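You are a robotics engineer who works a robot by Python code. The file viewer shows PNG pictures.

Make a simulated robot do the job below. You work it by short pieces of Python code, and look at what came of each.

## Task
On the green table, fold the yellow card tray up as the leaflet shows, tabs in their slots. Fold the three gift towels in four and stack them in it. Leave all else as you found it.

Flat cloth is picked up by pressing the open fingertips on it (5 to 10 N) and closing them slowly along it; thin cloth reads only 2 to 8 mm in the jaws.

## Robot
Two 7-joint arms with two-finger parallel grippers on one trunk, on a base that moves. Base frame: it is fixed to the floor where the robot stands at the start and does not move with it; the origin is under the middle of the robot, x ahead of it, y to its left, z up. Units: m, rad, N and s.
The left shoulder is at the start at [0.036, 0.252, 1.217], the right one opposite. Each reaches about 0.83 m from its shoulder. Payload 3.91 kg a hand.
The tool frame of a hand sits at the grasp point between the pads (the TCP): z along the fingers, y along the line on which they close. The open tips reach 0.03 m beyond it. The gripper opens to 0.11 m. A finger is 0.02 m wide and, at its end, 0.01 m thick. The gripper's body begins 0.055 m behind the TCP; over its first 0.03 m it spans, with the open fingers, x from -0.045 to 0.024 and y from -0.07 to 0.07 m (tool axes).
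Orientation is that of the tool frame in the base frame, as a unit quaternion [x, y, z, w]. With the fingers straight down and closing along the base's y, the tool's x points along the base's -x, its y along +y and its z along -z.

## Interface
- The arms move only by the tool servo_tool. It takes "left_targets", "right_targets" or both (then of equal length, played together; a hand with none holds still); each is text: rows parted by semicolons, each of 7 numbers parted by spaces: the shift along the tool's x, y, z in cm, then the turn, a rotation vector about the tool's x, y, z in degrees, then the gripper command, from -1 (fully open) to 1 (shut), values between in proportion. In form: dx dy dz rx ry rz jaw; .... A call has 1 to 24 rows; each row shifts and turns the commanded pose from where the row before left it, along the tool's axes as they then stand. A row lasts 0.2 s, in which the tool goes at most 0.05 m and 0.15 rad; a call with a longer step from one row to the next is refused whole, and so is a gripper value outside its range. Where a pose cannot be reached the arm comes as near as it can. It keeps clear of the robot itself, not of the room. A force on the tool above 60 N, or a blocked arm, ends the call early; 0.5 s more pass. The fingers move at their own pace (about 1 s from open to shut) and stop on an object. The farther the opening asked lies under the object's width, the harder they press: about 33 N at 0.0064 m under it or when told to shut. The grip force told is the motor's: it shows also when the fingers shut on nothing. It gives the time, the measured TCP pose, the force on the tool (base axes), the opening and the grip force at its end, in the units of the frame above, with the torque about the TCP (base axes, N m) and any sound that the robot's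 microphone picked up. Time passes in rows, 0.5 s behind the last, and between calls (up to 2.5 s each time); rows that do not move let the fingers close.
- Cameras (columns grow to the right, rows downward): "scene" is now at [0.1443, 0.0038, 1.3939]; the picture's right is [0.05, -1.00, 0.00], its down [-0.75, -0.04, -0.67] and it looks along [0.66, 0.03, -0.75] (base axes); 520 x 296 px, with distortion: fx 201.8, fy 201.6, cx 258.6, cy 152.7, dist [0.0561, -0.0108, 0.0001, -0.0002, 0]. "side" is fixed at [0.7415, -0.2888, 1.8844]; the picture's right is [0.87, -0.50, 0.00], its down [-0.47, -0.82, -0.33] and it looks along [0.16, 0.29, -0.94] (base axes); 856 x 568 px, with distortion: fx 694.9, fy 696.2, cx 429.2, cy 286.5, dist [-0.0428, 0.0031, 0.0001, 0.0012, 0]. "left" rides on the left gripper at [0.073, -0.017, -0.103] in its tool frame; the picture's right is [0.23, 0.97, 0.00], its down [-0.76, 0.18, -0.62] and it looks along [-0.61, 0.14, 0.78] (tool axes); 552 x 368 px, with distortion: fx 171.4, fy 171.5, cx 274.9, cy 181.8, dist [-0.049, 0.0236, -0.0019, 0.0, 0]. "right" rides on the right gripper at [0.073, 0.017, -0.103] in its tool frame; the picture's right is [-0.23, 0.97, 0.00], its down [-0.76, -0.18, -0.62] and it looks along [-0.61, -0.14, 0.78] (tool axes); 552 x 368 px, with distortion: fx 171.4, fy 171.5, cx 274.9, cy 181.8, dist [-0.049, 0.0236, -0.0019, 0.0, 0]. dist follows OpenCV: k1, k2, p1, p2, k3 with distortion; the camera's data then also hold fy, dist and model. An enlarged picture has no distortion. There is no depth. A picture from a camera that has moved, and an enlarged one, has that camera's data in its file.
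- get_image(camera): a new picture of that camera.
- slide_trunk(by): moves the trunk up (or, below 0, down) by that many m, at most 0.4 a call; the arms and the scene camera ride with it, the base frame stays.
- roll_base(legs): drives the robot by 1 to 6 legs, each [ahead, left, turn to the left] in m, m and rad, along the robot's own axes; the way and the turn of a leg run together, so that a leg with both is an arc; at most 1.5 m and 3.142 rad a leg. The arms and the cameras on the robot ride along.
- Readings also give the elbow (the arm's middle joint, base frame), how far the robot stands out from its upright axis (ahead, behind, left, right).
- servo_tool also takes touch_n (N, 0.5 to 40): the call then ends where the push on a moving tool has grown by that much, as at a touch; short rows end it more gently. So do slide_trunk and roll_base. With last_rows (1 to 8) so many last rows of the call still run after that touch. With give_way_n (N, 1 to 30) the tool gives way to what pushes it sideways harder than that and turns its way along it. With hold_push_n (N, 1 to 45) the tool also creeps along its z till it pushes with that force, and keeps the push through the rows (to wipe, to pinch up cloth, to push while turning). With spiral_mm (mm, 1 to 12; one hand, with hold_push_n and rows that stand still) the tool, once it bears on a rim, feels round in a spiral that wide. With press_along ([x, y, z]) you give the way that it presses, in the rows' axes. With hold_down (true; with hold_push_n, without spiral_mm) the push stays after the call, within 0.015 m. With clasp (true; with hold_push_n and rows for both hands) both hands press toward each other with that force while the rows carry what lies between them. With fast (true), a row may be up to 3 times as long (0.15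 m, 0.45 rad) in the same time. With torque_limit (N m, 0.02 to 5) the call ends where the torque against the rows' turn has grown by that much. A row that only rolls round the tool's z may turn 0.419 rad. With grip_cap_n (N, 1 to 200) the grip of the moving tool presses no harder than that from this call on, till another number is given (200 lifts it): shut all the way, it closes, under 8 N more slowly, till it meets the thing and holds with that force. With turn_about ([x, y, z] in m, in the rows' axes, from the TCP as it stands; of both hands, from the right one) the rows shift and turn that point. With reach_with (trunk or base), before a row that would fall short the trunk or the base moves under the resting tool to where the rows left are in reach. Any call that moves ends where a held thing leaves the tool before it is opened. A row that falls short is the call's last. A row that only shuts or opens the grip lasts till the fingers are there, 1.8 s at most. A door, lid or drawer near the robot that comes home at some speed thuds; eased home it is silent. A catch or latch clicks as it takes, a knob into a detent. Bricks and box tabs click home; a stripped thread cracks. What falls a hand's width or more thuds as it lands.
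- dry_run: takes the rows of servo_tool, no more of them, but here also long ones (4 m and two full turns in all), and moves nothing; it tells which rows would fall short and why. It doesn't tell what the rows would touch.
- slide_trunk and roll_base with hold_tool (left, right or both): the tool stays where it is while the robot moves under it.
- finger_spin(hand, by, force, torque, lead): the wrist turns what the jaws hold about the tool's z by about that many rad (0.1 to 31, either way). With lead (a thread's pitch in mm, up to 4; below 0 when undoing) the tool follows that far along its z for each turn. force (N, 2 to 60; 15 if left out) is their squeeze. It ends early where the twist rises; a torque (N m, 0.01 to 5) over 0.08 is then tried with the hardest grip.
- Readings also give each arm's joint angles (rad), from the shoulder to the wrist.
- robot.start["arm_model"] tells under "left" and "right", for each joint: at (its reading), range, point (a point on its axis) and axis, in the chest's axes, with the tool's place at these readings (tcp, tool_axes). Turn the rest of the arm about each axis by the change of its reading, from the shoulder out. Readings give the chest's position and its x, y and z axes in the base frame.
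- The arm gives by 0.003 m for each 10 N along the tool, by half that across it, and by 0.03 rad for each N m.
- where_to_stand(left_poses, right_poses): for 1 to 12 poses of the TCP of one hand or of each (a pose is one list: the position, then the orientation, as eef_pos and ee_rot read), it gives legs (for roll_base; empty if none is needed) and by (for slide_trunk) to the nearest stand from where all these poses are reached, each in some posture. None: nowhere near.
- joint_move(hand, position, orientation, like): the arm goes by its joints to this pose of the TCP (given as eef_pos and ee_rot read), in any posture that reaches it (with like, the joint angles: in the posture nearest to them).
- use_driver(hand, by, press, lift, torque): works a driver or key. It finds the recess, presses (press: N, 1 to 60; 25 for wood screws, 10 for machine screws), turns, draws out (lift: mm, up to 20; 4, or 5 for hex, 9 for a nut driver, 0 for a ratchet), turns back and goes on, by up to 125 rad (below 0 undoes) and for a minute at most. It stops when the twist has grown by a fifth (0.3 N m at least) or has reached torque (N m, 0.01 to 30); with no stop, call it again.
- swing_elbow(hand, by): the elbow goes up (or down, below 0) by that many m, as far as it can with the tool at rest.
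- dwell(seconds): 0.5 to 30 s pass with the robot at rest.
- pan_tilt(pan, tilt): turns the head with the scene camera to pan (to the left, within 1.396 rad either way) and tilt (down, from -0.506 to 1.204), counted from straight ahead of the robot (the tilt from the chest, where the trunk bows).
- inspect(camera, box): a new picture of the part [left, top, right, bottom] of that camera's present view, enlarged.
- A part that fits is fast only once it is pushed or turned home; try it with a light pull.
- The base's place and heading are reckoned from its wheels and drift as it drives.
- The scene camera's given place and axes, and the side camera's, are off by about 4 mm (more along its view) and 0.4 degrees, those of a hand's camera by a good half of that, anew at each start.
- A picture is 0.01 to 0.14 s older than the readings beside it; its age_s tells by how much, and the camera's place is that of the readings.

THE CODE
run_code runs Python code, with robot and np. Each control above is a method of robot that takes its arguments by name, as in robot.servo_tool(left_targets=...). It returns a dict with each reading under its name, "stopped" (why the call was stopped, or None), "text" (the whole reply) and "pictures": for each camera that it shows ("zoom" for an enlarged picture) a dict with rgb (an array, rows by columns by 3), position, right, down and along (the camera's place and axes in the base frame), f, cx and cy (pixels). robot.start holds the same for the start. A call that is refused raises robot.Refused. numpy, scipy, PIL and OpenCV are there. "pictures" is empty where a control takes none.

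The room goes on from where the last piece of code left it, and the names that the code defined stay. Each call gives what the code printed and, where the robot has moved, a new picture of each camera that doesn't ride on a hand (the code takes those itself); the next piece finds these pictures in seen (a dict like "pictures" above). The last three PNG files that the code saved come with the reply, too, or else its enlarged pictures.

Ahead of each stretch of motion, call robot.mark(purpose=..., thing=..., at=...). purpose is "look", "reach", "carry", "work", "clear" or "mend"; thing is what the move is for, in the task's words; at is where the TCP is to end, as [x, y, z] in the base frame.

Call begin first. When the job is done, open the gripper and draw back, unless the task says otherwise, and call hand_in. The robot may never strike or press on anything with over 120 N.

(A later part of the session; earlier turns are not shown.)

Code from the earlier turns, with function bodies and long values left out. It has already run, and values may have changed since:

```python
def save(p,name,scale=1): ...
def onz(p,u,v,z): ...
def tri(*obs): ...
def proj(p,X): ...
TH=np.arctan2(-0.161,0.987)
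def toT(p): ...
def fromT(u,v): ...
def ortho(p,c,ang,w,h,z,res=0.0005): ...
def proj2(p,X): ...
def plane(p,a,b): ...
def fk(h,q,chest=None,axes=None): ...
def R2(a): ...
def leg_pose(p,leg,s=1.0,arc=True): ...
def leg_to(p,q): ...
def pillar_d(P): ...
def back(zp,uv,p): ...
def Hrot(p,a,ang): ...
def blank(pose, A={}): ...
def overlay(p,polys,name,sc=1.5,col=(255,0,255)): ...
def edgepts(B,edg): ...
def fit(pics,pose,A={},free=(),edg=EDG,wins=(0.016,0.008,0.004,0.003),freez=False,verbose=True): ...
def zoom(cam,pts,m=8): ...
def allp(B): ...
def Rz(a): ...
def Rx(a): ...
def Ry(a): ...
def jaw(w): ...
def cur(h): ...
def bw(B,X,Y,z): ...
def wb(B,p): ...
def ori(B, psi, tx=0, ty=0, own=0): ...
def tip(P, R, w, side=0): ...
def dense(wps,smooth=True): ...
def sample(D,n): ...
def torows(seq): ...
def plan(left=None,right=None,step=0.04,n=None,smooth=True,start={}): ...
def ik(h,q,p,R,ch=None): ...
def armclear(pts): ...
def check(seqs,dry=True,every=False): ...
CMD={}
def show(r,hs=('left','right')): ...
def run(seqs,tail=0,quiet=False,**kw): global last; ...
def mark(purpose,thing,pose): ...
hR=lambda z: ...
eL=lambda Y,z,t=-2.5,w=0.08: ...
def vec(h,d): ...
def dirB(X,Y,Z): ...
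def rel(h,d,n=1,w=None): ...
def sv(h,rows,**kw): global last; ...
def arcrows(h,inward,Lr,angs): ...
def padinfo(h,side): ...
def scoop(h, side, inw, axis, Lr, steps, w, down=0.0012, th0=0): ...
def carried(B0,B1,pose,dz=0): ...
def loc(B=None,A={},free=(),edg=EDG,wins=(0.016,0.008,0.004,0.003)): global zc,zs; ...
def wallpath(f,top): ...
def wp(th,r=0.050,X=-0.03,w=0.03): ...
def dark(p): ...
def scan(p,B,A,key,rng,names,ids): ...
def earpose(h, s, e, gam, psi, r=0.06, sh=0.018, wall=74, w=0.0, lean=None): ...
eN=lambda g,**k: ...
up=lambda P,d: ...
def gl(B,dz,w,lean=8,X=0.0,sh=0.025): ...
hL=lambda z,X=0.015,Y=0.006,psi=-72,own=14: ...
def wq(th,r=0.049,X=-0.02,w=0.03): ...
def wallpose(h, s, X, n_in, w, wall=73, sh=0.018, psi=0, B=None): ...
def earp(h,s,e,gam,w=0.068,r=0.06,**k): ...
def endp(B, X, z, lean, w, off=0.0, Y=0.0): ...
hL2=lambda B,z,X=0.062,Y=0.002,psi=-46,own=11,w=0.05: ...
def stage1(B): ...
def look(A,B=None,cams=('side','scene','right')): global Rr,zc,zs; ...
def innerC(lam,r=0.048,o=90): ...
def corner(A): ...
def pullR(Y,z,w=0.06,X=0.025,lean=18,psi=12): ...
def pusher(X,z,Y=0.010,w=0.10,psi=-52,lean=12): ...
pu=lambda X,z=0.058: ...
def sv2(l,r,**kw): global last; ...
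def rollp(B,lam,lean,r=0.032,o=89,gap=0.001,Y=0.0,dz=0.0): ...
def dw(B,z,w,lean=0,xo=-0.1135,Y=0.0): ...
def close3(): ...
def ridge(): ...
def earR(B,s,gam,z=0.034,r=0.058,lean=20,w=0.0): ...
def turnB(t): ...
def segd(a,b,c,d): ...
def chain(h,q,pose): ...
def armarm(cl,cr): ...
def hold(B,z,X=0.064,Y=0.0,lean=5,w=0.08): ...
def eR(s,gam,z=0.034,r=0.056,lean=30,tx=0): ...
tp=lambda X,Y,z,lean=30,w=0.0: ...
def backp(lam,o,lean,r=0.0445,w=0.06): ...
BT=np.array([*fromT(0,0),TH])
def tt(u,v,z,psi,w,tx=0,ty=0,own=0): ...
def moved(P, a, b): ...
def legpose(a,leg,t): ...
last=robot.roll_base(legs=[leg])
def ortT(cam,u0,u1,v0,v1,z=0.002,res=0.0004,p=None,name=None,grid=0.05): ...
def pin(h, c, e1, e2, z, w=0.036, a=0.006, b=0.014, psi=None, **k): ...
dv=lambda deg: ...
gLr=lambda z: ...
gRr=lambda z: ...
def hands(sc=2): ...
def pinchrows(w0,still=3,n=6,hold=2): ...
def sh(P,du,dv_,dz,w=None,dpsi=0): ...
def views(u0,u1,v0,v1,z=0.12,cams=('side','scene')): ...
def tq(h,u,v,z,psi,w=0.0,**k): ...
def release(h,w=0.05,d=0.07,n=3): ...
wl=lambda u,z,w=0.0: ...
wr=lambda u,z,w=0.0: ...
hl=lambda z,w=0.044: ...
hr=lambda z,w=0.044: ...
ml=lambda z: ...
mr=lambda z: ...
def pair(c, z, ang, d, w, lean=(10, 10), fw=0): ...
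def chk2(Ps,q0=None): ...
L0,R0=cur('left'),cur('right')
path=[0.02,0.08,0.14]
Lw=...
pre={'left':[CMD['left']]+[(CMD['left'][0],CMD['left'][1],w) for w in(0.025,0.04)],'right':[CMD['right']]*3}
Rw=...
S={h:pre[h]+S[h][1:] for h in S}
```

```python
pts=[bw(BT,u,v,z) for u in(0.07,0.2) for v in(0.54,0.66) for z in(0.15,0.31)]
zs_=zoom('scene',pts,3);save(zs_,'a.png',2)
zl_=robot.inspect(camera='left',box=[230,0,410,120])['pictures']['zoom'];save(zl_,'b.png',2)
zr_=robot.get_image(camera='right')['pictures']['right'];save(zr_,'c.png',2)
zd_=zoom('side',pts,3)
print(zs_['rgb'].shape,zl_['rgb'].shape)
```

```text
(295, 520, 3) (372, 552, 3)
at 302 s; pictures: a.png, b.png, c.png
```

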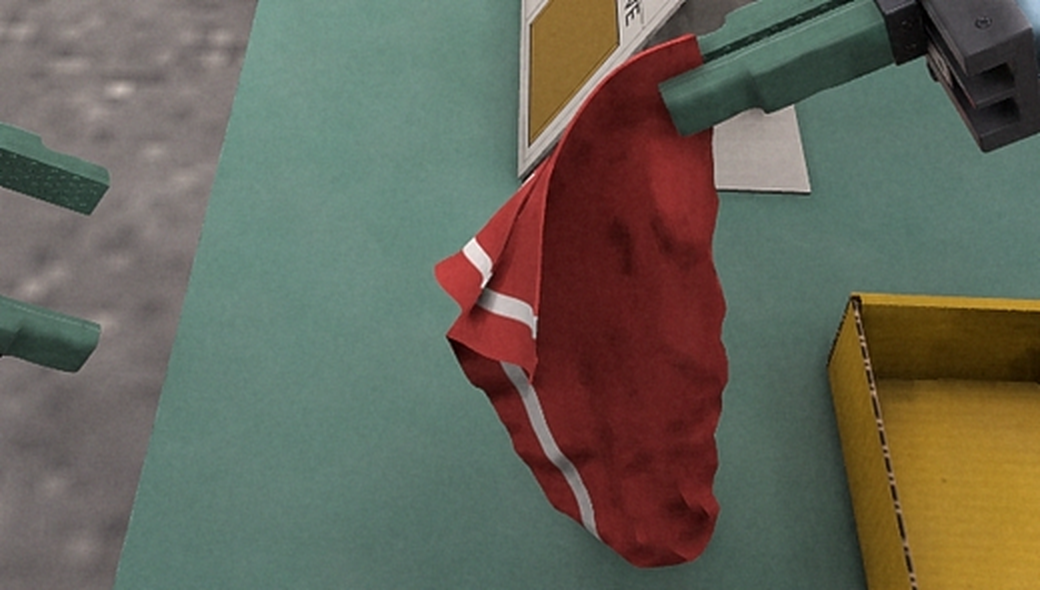

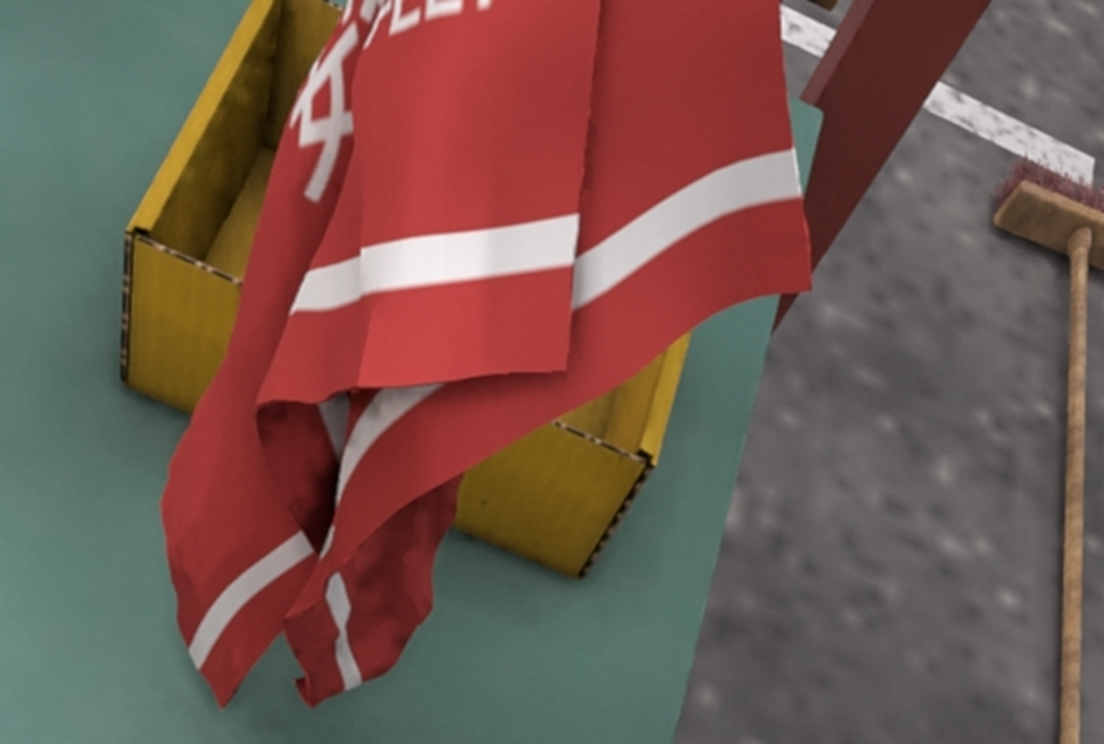

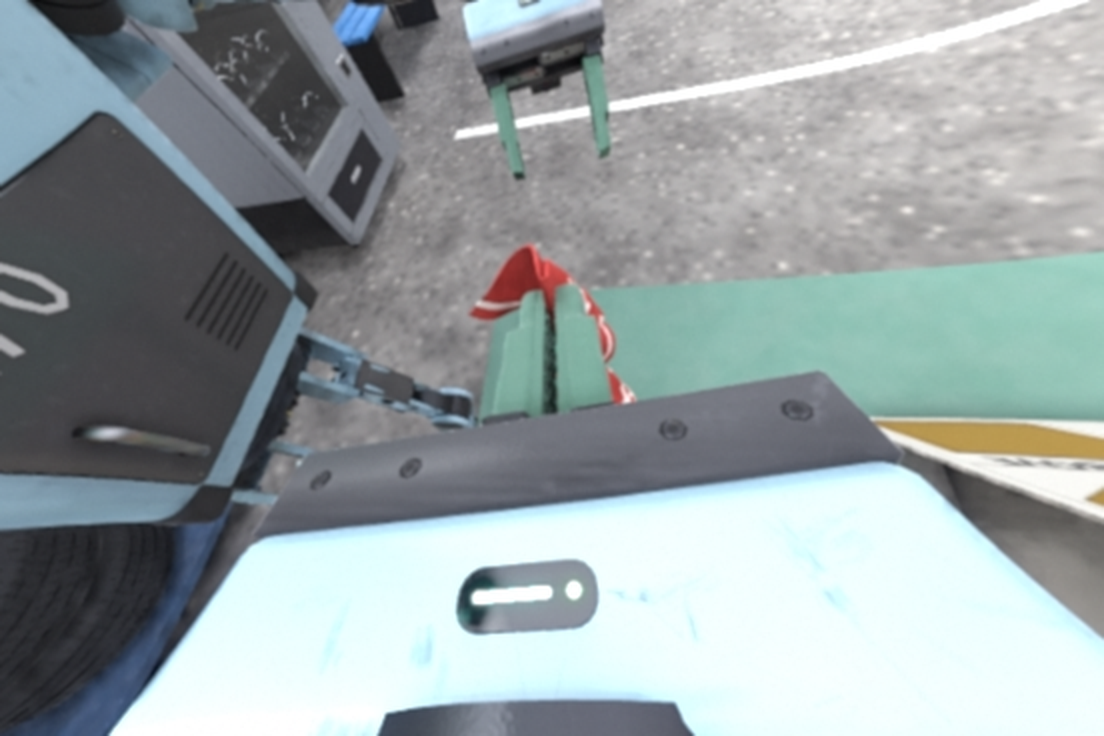

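```python
def T3(*obs,sc=2):
    x,e=tri(*[(p,(u+.5)/sc-.5,(v+.5)/sc-.5) for p,u,v in obs]);return wb(BT,x).round(4),e
print('A1',T3((zs_,531,377),(zl_,811,290)),T3((zs_,531,377),(zl_,811,290),(zr_,471,314)))
print('A1 stripe end',T3((zs_,537,328),(zl_,797,172)))
print('A2',T3((zs_,468,308),(zl_,566,371)))
print('A2 stripe end',T3((zs_,489,275),(zl_,577,240)))
print('A2 fold edge',T3((zs_,435,268),(zl_,358,388)))
print('A1 fold edge',T3((zs_,446,337),(zl_,440,490)),T3((zs_,446,337),(zl_,500,447)),T3((zs_,446,337),(zl_,600,394)))
print('T',wb(BT,cur('right')[0]+cur('right')[1][:,2]*0.03))
for h in('left','right'): print(h,(Rz(-np.degrees(TH))@cur(h)[1]).round(2))
```

```text
A1 (array([0.093 , 0.595 , 0.2415]), [0.0016, 0.0016]) (array([0.0952, 0.595 , 0.2396]), [0.0012, 0.0036, 0.0032])
A1 stripe end (array([0.1056, 0.593 , 0.2545]), [0.0004, 0.0004])
A2 (array([0.1322, 0.6187, 0.2272]), [0.003, 0.003])
A2 stripe end (array([0.1384, 0.6105, 0.2417]), [0.0012, 0.0012])
A2 fold edge (array([0.1668, 0.6316, 0.2139]), [0.0006, 0.0006])
A1 fold edge (array([0.1447, 0.6264, 0.1968]), [0.0003, 0.0003]) (array([0.1358, 0.6254, 0.2096]), [0.0006, 0.0006]) (array([0.1223, 0.6247, 0.2269]), [0.0005, 0.0005])
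T [0.1713 0.5531 0.3004]
left [[ 0.1  -0.98  0.14]
 [-0.57 -0.17 -0.81]
 [ 0.82 -0.   -0.57]]
right [[-0.06  0.99 -0.16]
 [ 0.42  0.17  0.89]
 [ 0.91 -0.01 -0.42]]
at 302 s; pictures: none, as the robot has not moved
```

```python
RT=Rz(np.degrees(TH))
def frame(z,y):
    z=np.array(z,float);z/=np.linalg.norm(z);y=np.array(y,float);y-=z*(y@z);y/=np.linalg.norm(y);return RT@np.stack([np.cross(y,z),y,z],1)
def tipT(P,R,w): return tip(bw(BT,*P),R,w)
Tn=np.array([0.235,0.535,0.305]);rot=Rz(-95)
A1p=Tn+rot@(np.array([0.094,0.595,0.24])-[0.1713,0.5531,0.3004]);print(A1p)
zl=rot@np.array([0.8,0.55,0.05]);nl=rot@np.array([-0.49,0.68,0.54]);print(zl,nl)
RL=frame(zl,-nl);print((RT.T@RL).round(2))
Rw=[tq('right',0.2,0.545,0.307,-128,own=-65),tq('right',*Tn[:2],0.308,-175,own=-65)]
Lp=tipT(A1p-0.07*zl/np.linalg.norm(zl),RL,0.05)
S=plan(left=[Lp],right=Rw,step=0.034);check(S)
_=chk2([{h:S[h][i] for h in S} for i in range(2,len(S['left']),3)]+[{'left':tipT(A1p+0.025*zl,RL,0.05),'right':Rw[-1]}])
```

```text
[0.2835 0.6084 0.2446]
[ 0.4782 -0.8449  0.05  ] [0.7201 0.4289 0.54  ]
[[-0.49 -0.72  0.49]
 [-0.23 -0.44 -0.87]
 [ 0.84 -0.54  0.05]]
left rows 17 ikerr 0.0000 pillar 0.919 q [ 0.79  0.59 -0.63  1.77 -1.21  0.44 -1.67] elbow [-0.11  1.03] 0.98 ext 0.451
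right rows 17 ikerr 0.0530 pillar 0.170 q [ 0.63 -0.38 -0.32  2.19 -0.48 -1.47  2.98] elbow [-0.14  0.49] 0.94 ext 0.346
right hand would fall short: row 15, 16, 17 (row 15: the arm would meet the robot's body; short by 0.004 m and 0.105 rad; another posture of the arm reaches the last pose; with reach_with the robot looks for a place from which the rows are in reach)
err 0.0000 0.0001 ext 0.397 0.441 armarm 0.378 pillar 0.194 [ 1.13  1.04 -0.88  2.   -1.29  0.87 -0.79] [ 1.32  0.74 -0.89  1.82  1.95 -1.02  2.4 ]
err 0.0000 0.0000 ext 0.399 0.394 armarm 0.362 pillar 0.169 [ 1.08  0.99 -0.86  1.99 -1.34  0.73 -0.88] [ 1.35  0.84 -0.98  2.01  1.62 -0.77  2.84]
err 0.0000 0.0027 ext 0.406 0.354 armarm 0.342 pillar 0.323 [ 1.02  0.94 -0.84  1.97 -1.36  0.6  -0.99] [ 0.84  0.26 -0.27  2.16  0.92 -1.43  2.98]
err 0.0001 0.0002 ext 0.416 0.328 armarm 0.318 pillar 0.426 [ 0.96  0.86 -0.81  1.92 -1.36  0.49 -1.15] [ 0.75 -0.06 -0.19  2.26  0.44 -1.61  2.98]
err 0.0000 0.0001 ext 0.431 0.325 armarm 0.291 pillar 0.503 [ 0.88  0.75 -0.75  1.86 -1.3   0.43 -1.38] [ 0.68 -0.28 -0.25  2.27 -0.03 -1.59  2.98]
err 0.0000 0.0530 ext 0.451 0.346 armarm 0.261 pillar 0.538 [ 0.8   0.6  -0.64  1.77 -1.2   0.44 -1.68] [ 0.63 -0.38 -0.32  2.19 -0.48 -1.47  2.98]
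err 0.0000 0.0530 ext 0.498 0.346 armarm 0.208 pillar 0.538 [ 0.98  0.39 -0.79  1.56 -1.3   0.37 -1.62] [ 0.63 -0.38 -0.32  2.19 -0.48 -1.47  2.98]
at 302 s; pictures: scene, side
```

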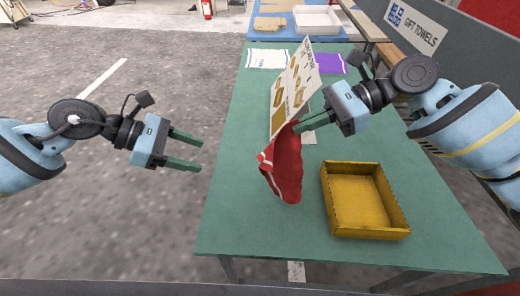

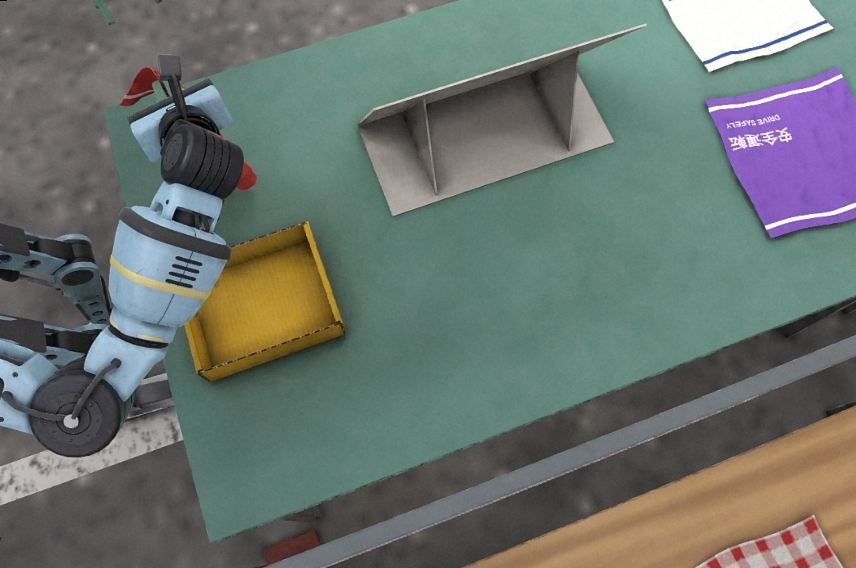

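```python
import inspect as _i
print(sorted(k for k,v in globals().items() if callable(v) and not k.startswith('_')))
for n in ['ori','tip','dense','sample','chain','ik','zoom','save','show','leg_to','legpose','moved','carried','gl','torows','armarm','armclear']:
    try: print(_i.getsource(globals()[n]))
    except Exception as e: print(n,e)
s=robot.get_image(camera='side')['pictures']['side'];save(s,'a.png',1.3)
s=robot.get_image(camera='scene')['pictures']['scene'];save(s,'b.png',2)
```

```text
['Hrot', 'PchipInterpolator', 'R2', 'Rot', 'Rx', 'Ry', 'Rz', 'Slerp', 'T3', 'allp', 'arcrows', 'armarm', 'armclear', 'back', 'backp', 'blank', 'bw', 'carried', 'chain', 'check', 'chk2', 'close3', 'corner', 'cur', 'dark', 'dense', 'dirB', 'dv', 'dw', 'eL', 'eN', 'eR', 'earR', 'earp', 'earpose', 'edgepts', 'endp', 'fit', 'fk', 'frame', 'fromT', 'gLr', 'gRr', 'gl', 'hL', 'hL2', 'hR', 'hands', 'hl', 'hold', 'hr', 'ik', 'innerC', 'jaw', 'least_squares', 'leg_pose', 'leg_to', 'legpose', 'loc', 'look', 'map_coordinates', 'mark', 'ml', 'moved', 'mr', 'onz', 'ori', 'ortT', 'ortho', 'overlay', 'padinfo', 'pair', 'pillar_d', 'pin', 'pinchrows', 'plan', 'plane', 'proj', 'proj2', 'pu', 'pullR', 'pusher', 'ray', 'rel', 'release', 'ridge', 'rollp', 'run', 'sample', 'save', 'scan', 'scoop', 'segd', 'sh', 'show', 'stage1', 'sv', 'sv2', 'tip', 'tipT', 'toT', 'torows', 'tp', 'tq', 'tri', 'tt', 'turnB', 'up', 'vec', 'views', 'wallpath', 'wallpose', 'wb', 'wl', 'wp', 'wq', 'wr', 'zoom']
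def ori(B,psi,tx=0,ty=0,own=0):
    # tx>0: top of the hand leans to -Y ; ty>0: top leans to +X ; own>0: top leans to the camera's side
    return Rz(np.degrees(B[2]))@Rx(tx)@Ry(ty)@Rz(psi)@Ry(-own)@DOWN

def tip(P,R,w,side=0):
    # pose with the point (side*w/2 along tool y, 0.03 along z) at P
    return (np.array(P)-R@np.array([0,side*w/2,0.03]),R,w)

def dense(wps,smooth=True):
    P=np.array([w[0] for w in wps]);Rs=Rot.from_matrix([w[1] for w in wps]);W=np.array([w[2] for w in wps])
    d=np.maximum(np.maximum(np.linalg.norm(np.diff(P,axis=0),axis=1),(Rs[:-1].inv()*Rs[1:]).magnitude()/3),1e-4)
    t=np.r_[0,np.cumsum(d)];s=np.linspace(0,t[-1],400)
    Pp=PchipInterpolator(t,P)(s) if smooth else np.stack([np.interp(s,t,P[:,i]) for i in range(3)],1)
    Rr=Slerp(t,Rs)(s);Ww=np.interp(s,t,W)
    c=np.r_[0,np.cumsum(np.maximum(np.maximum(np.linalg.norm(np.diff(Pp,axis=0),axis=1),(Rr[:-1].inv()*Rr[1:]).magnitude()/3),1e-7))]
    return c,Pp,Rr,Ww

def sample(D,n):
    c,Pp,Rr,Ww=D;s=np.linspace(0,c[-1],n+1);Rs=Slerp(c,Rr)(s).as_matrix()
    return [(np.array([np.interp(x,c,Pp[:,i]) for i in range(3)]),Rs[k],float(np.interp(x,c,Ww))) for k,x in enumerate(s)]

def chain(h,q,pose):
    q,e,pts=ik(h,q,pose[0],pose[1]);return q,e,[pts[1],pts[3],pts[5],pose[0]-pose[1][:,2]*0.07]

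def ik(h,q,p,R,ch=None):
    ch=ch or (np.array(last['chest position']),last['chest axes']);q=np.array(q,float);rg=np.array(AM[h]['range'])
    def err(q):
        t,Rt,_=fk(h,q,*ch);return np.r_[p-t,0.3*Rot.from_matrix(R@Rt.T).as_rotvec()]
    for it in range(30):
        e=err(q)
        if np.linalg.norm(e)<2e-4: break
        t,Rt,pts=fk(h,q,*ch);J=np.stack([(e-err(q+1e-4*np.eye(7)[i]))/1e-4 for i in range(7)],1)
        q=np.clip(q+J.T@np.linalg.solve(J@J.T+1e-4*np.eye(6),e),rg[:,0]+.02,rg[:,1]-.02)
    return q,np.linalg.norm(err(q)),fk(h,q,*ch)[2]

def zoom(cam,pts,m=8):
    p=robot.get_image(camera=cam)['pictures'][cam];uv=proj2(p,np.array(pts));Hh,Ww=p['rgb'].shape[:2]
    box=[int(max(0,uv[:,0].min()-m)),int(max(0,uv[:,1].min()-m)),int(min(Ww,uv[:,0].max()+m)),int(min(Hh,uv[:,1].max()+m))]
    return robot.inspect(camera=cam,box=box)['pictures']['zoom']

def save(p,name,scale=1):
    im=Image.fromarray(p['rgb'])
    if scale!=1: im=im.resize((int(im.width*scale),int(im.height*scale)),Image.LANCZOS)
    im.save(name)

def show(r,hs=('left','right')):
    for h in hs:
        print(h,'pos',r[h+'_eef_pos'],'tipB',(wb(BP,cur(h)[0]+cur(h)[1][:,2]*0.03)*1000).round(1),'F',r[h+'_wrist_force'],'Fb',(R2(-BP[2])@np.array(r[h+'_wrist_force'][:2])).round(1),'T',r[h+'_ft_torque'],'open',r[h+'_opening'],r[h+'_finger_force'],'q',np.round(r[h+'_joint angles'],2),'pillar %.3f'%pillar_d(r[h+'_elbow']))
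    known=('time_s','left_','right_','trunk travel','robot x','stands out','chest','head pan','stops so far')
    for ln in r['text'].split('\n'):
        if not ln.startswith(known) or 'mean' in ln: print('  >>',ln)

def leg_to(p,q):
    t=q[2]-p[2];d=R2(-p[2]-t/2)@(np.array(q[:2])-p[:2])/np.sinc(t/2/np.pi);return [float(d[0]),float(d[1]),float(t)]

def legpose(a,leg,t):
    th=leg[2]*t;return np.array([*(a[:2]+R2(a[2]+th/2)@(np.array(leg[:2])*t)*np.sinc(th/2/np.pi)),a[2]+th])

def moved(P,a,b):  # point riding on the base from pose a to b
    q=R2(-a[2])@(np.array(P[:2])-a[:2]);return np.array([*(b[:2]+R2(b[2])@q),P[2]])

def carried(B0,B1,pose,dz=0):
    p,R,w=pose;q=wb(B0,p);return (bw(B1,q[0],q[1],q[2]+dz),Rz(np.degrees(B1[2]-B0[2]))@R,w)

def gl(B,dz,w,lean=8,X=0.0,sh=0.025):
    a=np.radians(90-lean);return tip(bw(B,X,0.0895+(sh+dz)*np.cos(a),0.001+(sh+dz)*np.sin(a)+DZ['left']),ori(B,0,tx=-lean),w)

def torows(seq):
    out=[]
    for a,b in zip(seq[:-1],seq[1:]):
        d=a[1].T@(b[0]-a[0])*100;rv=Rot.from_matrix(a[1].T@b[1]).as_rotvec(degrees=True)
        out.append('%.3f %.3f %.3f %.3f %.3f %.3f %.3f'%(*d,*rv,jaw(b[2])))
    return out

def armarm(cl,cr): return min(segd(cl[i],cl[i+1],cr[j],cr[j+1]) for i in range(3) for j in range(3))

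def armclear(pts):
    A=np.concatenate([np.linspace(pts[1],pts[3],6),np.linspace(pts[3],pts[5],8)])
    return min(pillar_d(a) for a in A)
at 302 s; pictures: a.png, b.png
```

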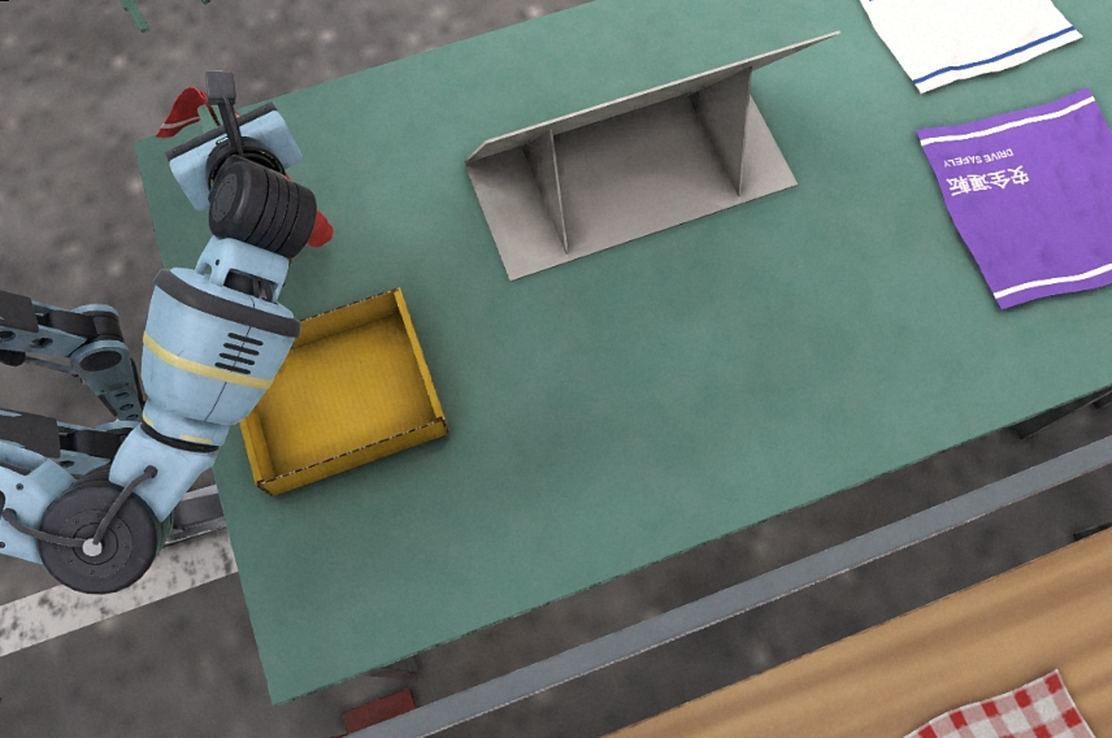

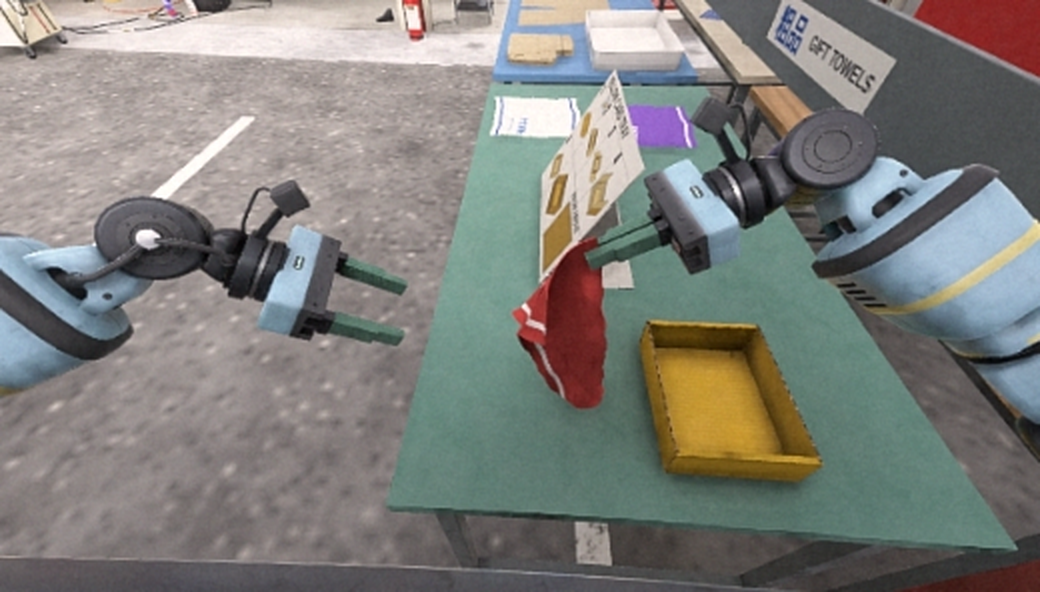

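```python
z=robot.inspect(camera='scene',box=[235,105,325,215])['pictures']['zoom'];print(z['rgb'].shape);save(z,'a.png',2.5);ZS=z
pl=robot.get_image(camera='left')['pictures']['left'];pr=robot.get_image(camera='right')['pictures']['right']
save(pl,'b.png',2);save(pr,'c.png',2)
show(last)
```

```text
(295, 520, 3)
left pos [0.72, 0.6072, 1.0484] tipB [-26.7 437.6 231.2] F [0.5, 0.0, -0.3] Fb [0.5 0.1] T [-0.06, 0.04, -0.07] open 0.0688 0.1 q [ 1.16  1.06 -0.89  2.   -1.25  0.97 -0.74] pillar 1.184
right pos [0.7119, 0.3467, 1.1131] tipB [ -1.7 230.1 300.4] F [0.1, -0.4, 0.0] Fb [ 0.2 -0.4] T [-0.07, 0.01, 0.05] open 0.0028 8.0 q [ 1.35  0.66 -0.88  1.67  2.07 -1.22  2.21] pillar 0.216
  >> left joints allow a turn about the tool's z of: [2.269, -3.84]
  >> right joints allow a turn about the tool's z of: [0.873, -5.236]
at 302 s; pictures: a.png, b.png, c.png
```

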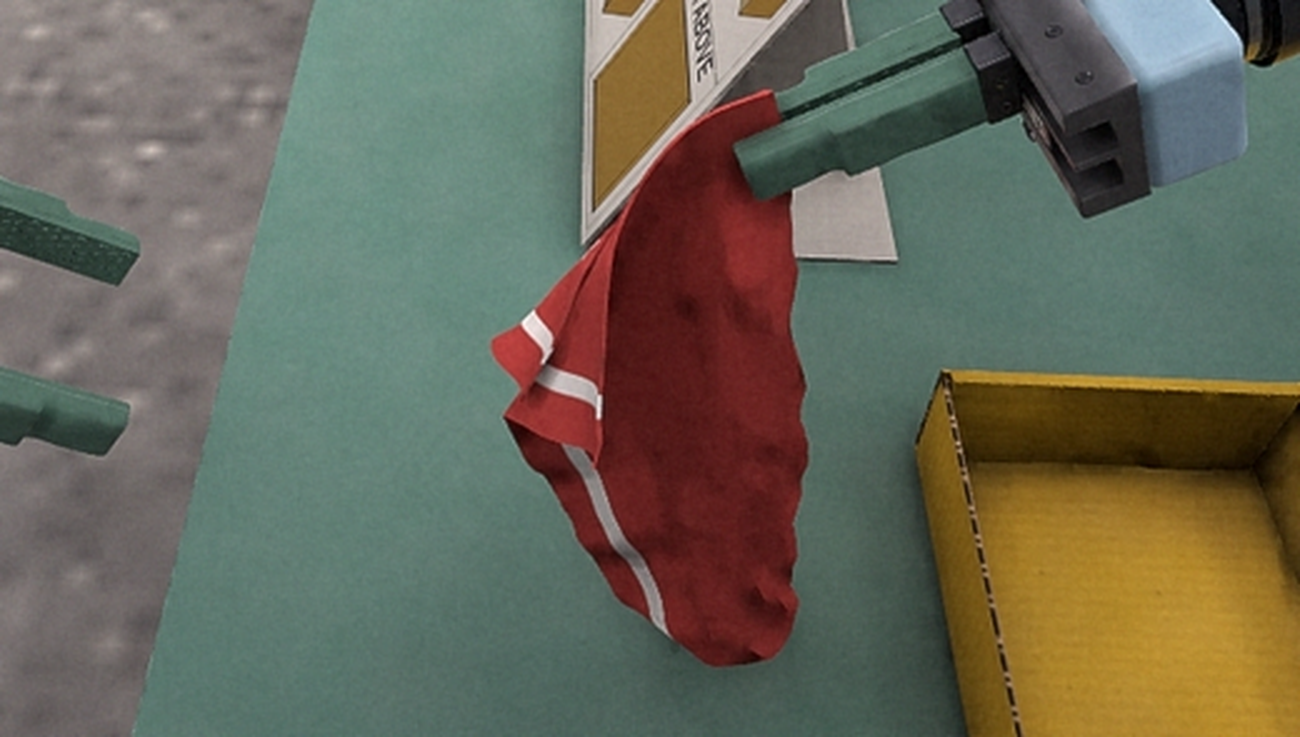

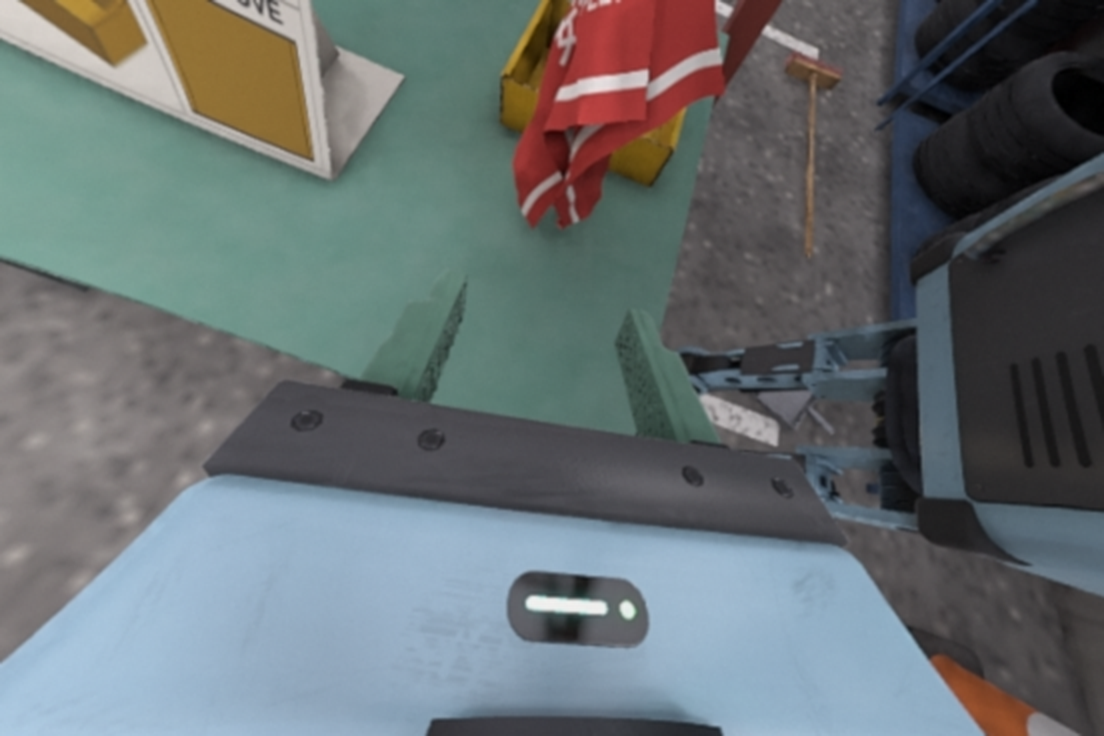

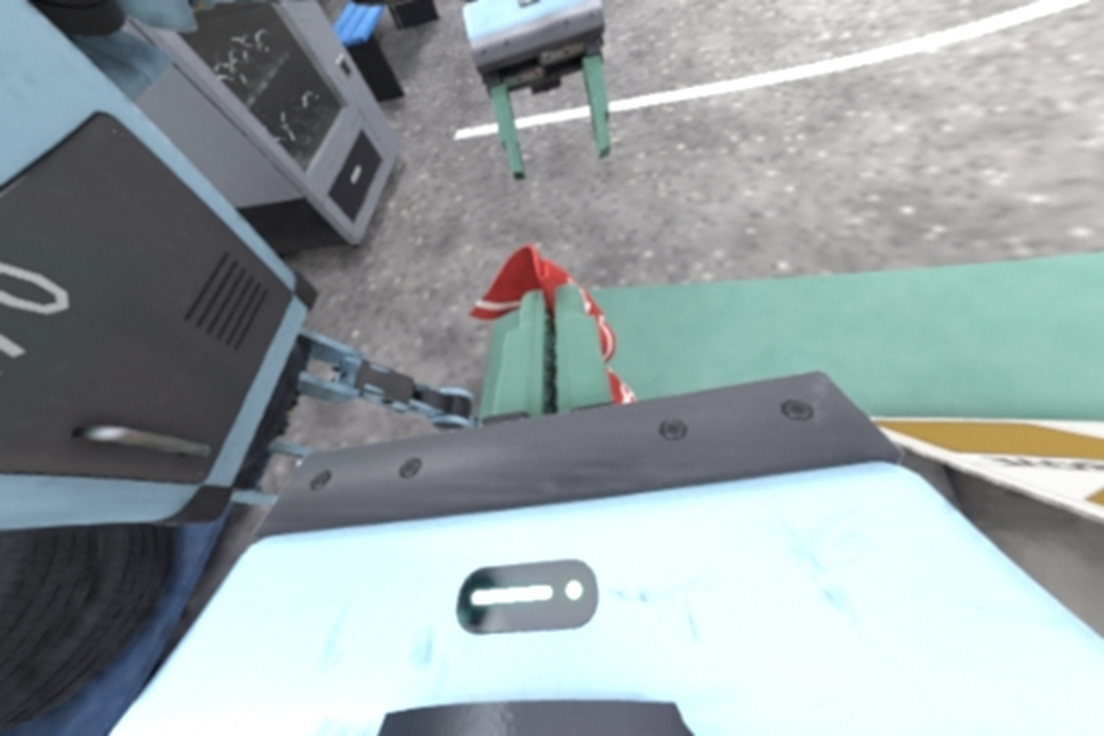

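```python
T0=np.array([0.171,0.553,0.300]);A1=np.array([0.094,0.595,0.240])
s_=np.array([0.65,0.7,-0.3]);s_/=np.linalg.norm(s_);t_=np.array([0.65,-0.1,0.72]);t_/=np.linalg.norm(t_);n_=np.cross(s_,t_);n_/=np.linalg.norm(n_);print(n_)
for dps in(-25,-35,-45,-55):
  for Tn in((0.30,0.55,0.31),(0.30,0.50,0.31),(0.25,0.50,0.31),(0.30,0.46,0.38)):
    P=tq('right',Tn[0],Tn[1],Tn[2]+0.005,-80+dps,own=-65)
    S=plan(right=[P]);t=robot.dry_run(right_targets=';'.join(torows(S['right'])))['text']
    print(dps,Tn,t[:160].replace('\n',' | '))
```

```text
[ 0.4903 -0.6858 -0.5379]
-25 (0.3, 0.55, 0.31) every row is in reach
-25 (0.3, 0.5, 0.31) every row is in reach
-25 (0.25, 0.5, 0.31) every row is in reach
-25 (0.3, 0.46, 0.38) every row is in reach
-35 (0.3, 0.55, 0.31) every row is in reach
-35 (0.3, 0.5, 0.31) every row is in reach
-35 (0.25, 0.5, 0.31) every row is in reach
-35 (0.3, 0.46, 0.38) every row is in reach
-45 (0.3, 0.55, 0.31) every row is in reach
-45 (0.3, 0.5, 0.31) every row is in reach
-45 (0.25, 0.5, 0.31) every row is in reach
-45 (0.3, 0.46, 0.38) every row is in reach
-55 (0.3, 0.55, 0.31) every row is in reach
-55 (0.3, 0.5, 0.31) every row is in reach
-55 (0.25, 0.5, 0.31) every row is in reach
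-55 (0.3, 0.46, 0.38) every row is in reach
at 302 s; pictures: scene, side
```

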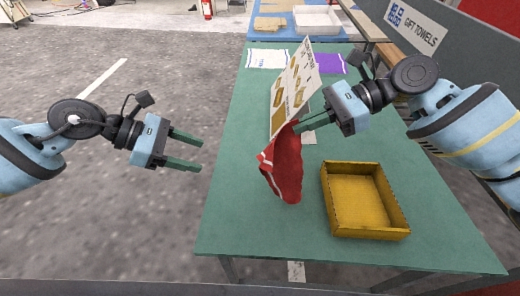

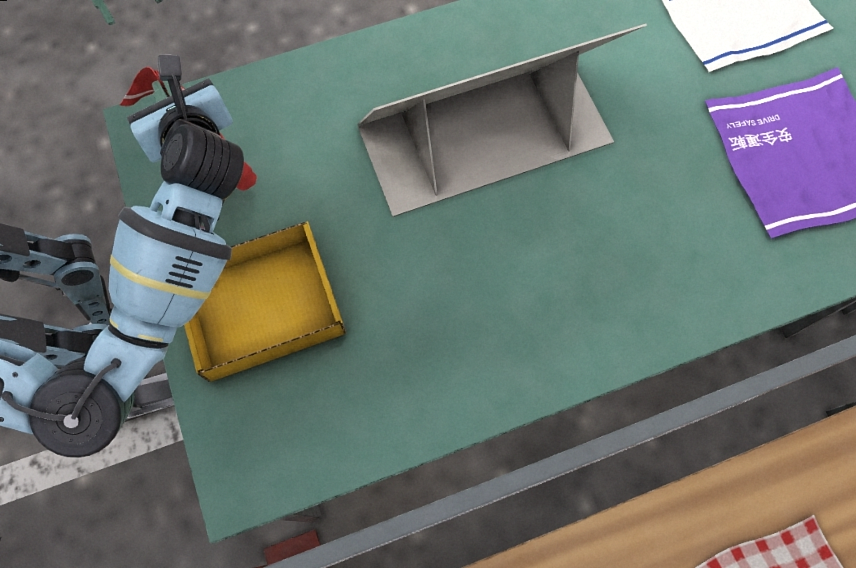

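```python
dps=-55;Tn=np.array([0.30,0.55,0.31]);Rr=Rz(dps)
PR=tq('right',Tn[0],Tn[1],Tn[2]+0.005,-80+dps,own=-65)
A=Tn+Rr@(A1-T0);n=Rr@n_;print(A,n,Rr@s_,Rr@t_)
zz=np.r_[dv(-25)*np.cos(np.radians(12)),-np.sin(np.radians(12))];print('dev',np.degrees(np.arcsin(zz@n)))
for sg in(1,-1):
    RL=frame(zz,sg*n);print('cam side',(RT.T@RL[:,0]).round(2))
RL=frame(zz,n)
if RL[2,0]<0: RL=frame(zz,-n)
PL=tipT(A-zz*0.05,RL,0.06);PL2=tipT(A+zz*0.025,RL,0.06)
S=plan(left=[PL],right=[PR]);check(S)
chk2([{h:S[h][i] for h in S} for i in range(0,len(S['left']),2)]+[{'left':PL,'right':PR},{'left':PL2,'right':PR}])
```

```text
[0.2902 0.6372 0.25  ] [-0.2805 -0.795  -0.5379] [ 0.9451 -0.1308 -0.2996] [ 0.2983 -0.6048  0.7384]
dev 11.055270659145446
cam side [-0.06 -0.55  0.84]
cam side [ 0.06  0.55 -0.84]
left rows 8 ikerr 0.0724 pillar 0.799 q [ 0.63  0.18 -0.5   2.17 -2.84  1.02 -0.29] elbow [-0.14  0.9 ] 0.91 ext 0.353
right rows 8 ikerr 0.0159 pillar 0.196 q [ 1.    0.15 -0.3   1.86  0.73 -1.34  2.98] elbow [-0.03  0.31] 0.98 ext 0.431
left hand would fall short: row 8 (row 8: joint 5 at its end (1 is at the shoulder); short by 0.016 m and 0.105 rad; another posture of the arm reaches the last pose; with reach_with the robot looks for a place from which the rows are in reach)
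err 0.0000 0.0000 ext 0.398 0.474 armarm 0.385 pillar 0.216 [ 1.17  1.06 -0.89  2.   -1.26  0.97 -0.74] [ 1.35  0.66 -0.88  1.67  2.07 -1.22  2.21]
err 0.0000 0.0002 ext 0.369 0.459 armarm 0.355 pillar 0.204 [ 1.19  1.03 -0.96  2.11 -1.64  0.75 -0.44] [ 1.35  0.7  -0.9   1.74  1.93 -1.02  2.41]
err 0.0000 0.0000 ext 0.348 0.445 armarm 0.320 pillar 0.197 [ 1.18  0.95 -1.01  2.19 -2.22  0.7   0.01] [ 1.39  0.73 -0.97  1.8   1.71 -0.83  2.69]
err 0.0000 0.0171 ext 0.342 0.435 armarm 0.281 pillar 0.223 [ 1.1   0.78 -0.99  2.21 -2.74  0.85  0.29] [ 1.26  0.63 -0.79  1.85  1.28 -0.91  2.98]
err 0.0831 0.0002 ext 0.352 0.431 armarm 0.239 pillar 0.359 [ 0.73  0.33 -0.62  2.17 -2.84  1.02 -0.07] [ 1.    0.15 -0.3   1.86  0.73 -1.34  2.98]
err 0.0649 0.0002 ext 0.353 0.431 armarm 0.239 pillar 0.359 [ 0.58  0.06 -0.41  2.17 -2.84  1.03 -0.45] [ 1.    0.15 -0.3   1.86  0.73 -1.34  2.98]
err 0.0590 0.0002 ext 0.428 0.431 armarm 0.203 pillar 0.359 [ 0.65 -0.17 -0.29  1.87 -2.84  0.91 -0.69] [ 1.    0.15 -0.3   1.86  0.73 -1.34  2.98]
at 302 s; pictures: scene, side
```

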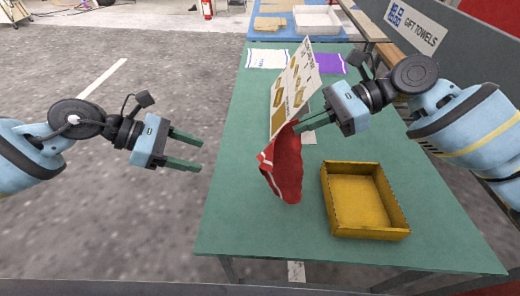

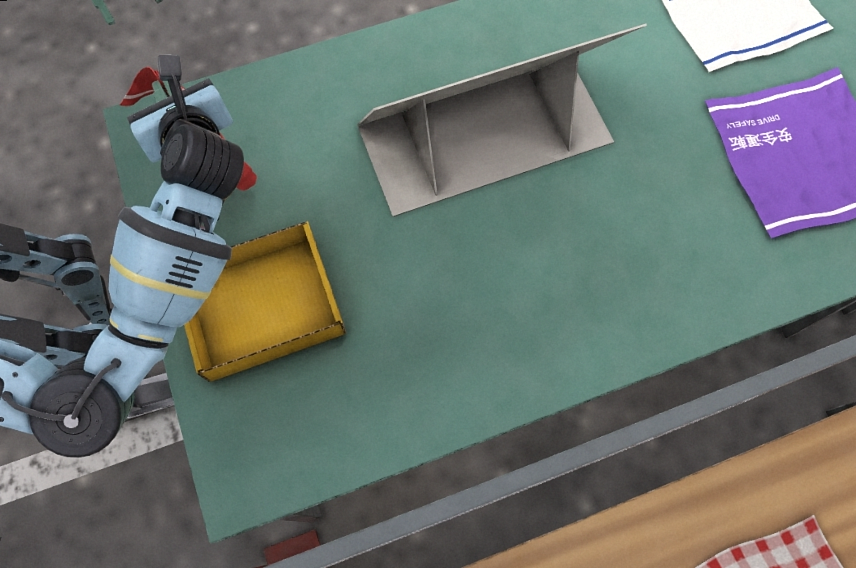

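```python
for dps,Tn in((-55,(0.30,0.55,0.31)),(-70,(0.30,0.53,0.31))):
  Tn=np.array(Tn);Rr=Rz(dps);PR=tq('right',Tn[0],Tn[1],Tn[2]+0.005,-80+dps,own=-65)
  print(dps,robot.dry_run(right_targets=';'.join(torows(plan(right=[PR])['right'])))['text'][:150])
  A=Tn+Rr@(A1-T0);n=Rr@n_
  for hd,pt in((-35,12),(-45,12),(-25,30),(-35,25),(-15,40),(-45,25),(-25,45)):
    zz=np.r_[dv(hd)*np.cos(np.radians(pt)),-np.sin(np.radians(pt))]
    RL=frame(zz,n)
    if RL[2,0]<0: RL=frame(zz,-n)
    PL=tipT(A-zz*0.05,RL,0.06);PL2=tipT(A+zz*0.025,RL,0.06)
    S=plan(left=[PL,PL2],smooth=False);q=last['left_joint angles'];w=0
    for s in S['left']: q,e,_=ik('left',q,s[0],s[1]);w=max(w,e)
    print(hd,pt,'dev %.0f'%np.degrees(np.arcsin(zz@n)),'s,t %.2f %.2f'%(zz@Rr@s_,zz@Rr@t_),'err %.3f'%w,q.round(2),robot.dry_run(left_targets=';'.join(torows(S['left'])))['text'][:90])
```

```text
-55 every row is in reach
-35 12 dev 19 s,t 0.89 0.42 err 0.002 [ 0.99  0.41 -0.82  1.83 -2.84  0.7  -0.04] every row is in reach
-45 12 dev 28 s,t 0.81 0.47 err 0.000 [ 1.11  0.52 -0.94  1.77 -2.51  0.51 -0.21] every row is in reach
-25 30 dev 20 s,t 0.94 0.09 err 0.000 [ 1.35  0.45 -1.14  1.83 -2.73  1.1   0.39] every row is in reach
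-35 25 dev 26 s,t 0.90 0.22 err 0.000 [ 1.27  0.5  -1.07  1.82 -2.65  0.87  0.2 ] every row is in reach
-15 40 dev 17 s,t 0.92 -0.13 err 0.000 [ 1.51  0.38 -1.24  1.76 -2.61  1.33  0.52] every row is in reach
-45 25 dev 34 s,t 0.82 0.27 err 0.000 [ 1.29  0.54 -1.06  1.77 -2.36  0.74 -0.05] every row is in reach
-25 45 dev 26 s,t 0.86 -0.15 err 0.000 [ 1.54  0.42 -1.23  1.71 -2.4   1.24  0.43] every row is in reach
-70 every row is in reach
-35 12 dev 7 s,t 0.97 0.32 err 0.003 [ 1.05  0.34 -0.84  1.72 -2.84  0.67 -0.07] every row is in reach
-45 12 dev 15 s,t 0.93 0.40 err 0.000 [ 1.17  0.45 -0.96  1.66 -2.49  0.49 -0.24] every row is in reach
-25 30 dev 9 s,t 0.98 -0.02 err 0.000 [ 1.4   0.38 -1.17  1.7  -2.72  1.05  0.28] every row is in reach
-35 25 dev 14 s,t 0.97 0.13 err 0.000 [ 1.32  0.43 -1.09  1.7  -2.64  0.84  0.11] every row is in reach
-15 40 dev 8 s,t 0.92 -0.25 err 0.000 [ 1.55  0.31 -1.27  1.62 -2.59  1.27  0.37] every row is in reach
-45 25 dev 22 s,t 0.93 0.20 err 0.000 [ 1.34  0.46 -1.08  1.65 -2.34  0.71 -0.14] every row is in reach
-25 45 dev 16 s,t 0.89 -0.24 err 0.000 [ 1.57  0.34 -1.25  1.58 -2.38  1.19  0.25] every row is in reach
at 302 s; pictures: scene, side
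```

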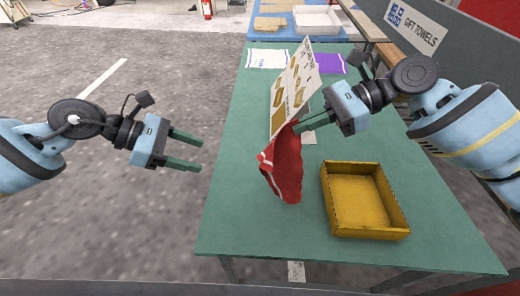

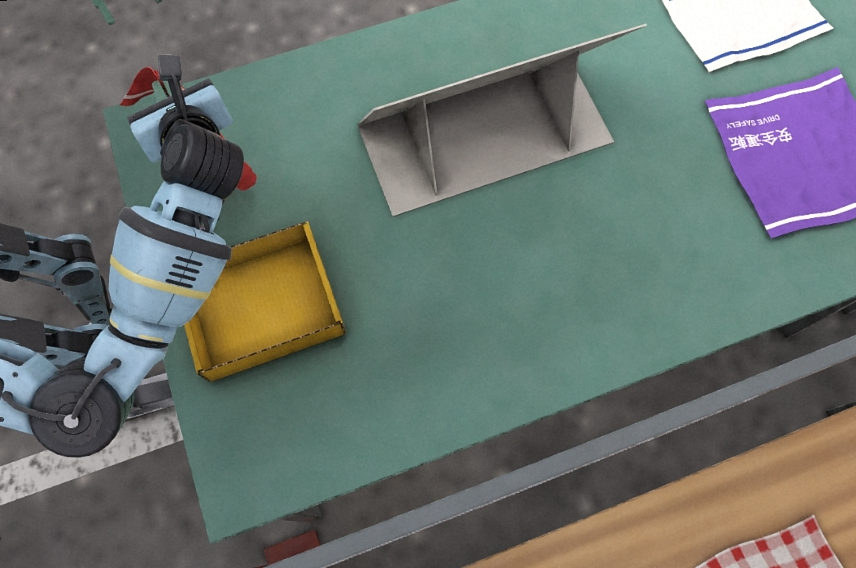

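```python
dps=-70;Tn=np.array([0.29,0.53,0.31]);Rr=Rz(dps);PR=tq('right',Tn[0],Tn[1],Tn[2]+0.005,-80+dps,own=-65)
A=Tn+Rr@(A1-T0);n=Rr@n_
zz=np.r_[dv(-35)*np.cos(np.radians(25)),-np.sin(np.radians(25))]
RL=frame(zz,n)
if RL[2,0]<0: RL=frame(zz,-n)
PL=tipT(A-zz*0.055,RL,0.055)
S=plan(left=[PL],right=[PR],n=16);check(S)
_=chk2([{h:S[h][i] for h in S} for i in range(0,17,4)])
t=robot.dry_run(**{h+'_targets':';'.join(torows(S[h])) for h in S})['text']
if 'every row' in t:
    mark('mend','red gift towel',PL);run(S);hands()
    z=robot.inspect(camera='scene',box=[215,70,335,200])['pictures']['zoom'];save(z,'a.png',2.5);ZS=z
```

```text
left rows 16 ikerr 0.0000 pillar 0.814 q [ 1.26  0.6  -1.01  2.05 -2.62  1.01  0.18] elbow [-0.02  1.02] 1.07 ext 0.385
right rows 16 ikerr 0.0182 pillar 0.182 q [ 0.88 -0.1  -0.17  2.01  0.3  -1.49  2.98] elbow [-0.06  0.39] 0.96 ext 0.393
every row is in reach
err 0.0000 0.0000 ext 0.398 0.474 armarm 0.385 pillar 0.216 [ 1.17  1.06 -0.89  2.   -1.26  0.97 -0.74] [ 1.35  0.66 -0.88  1.67  2.07 -1.22  2.21]
err 0.0000 0.0000 ext 0.383 0.444 armarm 0.352 pillar 0.194 [ 1.23  0.99 -0.95  2.05 -1.55  0.85 -0.49] [ 1.34  0.74 -0.92  1.8   1.88 -0.95  2.49]
err 0.0000 0.0000 ext 0.375 0.417 armarm 0.313 pillar 0.180 [ 1.29  0.9  -1.02  2.09 -1.92  0.8  -0.19] [ 1.4   0.8  -1.02  1.92  1.51 -0.74  2.95]
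err 0.0000 0.0006 ext 0.375 0.398 armarm 0.268 pillar 0.347 [ 1.31  0.78 -1.05  2.09 -2.3   0.87  0.07] [ 0.93  0.19 -0.26  2.    0.78 -1.4   2.98]
err 0.0002 0.0001 ext 0.385 0.393 armarm 0.217 pillar 0.440 [ 1.31  0.62 -1.07  2.05 -2.62  0.98  0.22] [ 0.88 -0.1  -0.17  2.01  0.3  -1.49  2.98]
left pos [0.7961, 0.4687, 1.0849] tipB [ 88.8 321.9 272.2] F [0.0, 0.0, -0.2] Fb [0. 0.] T [-0.03, -0.03, -0.01] open 0.0538 0.0 q [ 1.24  0.59 -1.    2.05 -2.63  1.02  0.17] pillar 1.070
right pos [0.7999, 0.3228, 1.1253] tipB [117.2 207.5 312.7] F [-0.7, -0.7, -0.9] Fb [-0.6 -0.8] T [0.02, -0.1, 0.11] open 0.0028 8.3 q [ 0.88 -0.08 -0.19  2.01  0.3  -1.48  3.01] pillar 0.433
  >> left joints allow a turn about the tool's z of: [4.014, -3.84]
  >> right joints allow a turn about the tool's z of: [0.175, -6.283]
at 307 s; pictures: scene, side, l.png, r.png, a.png
```

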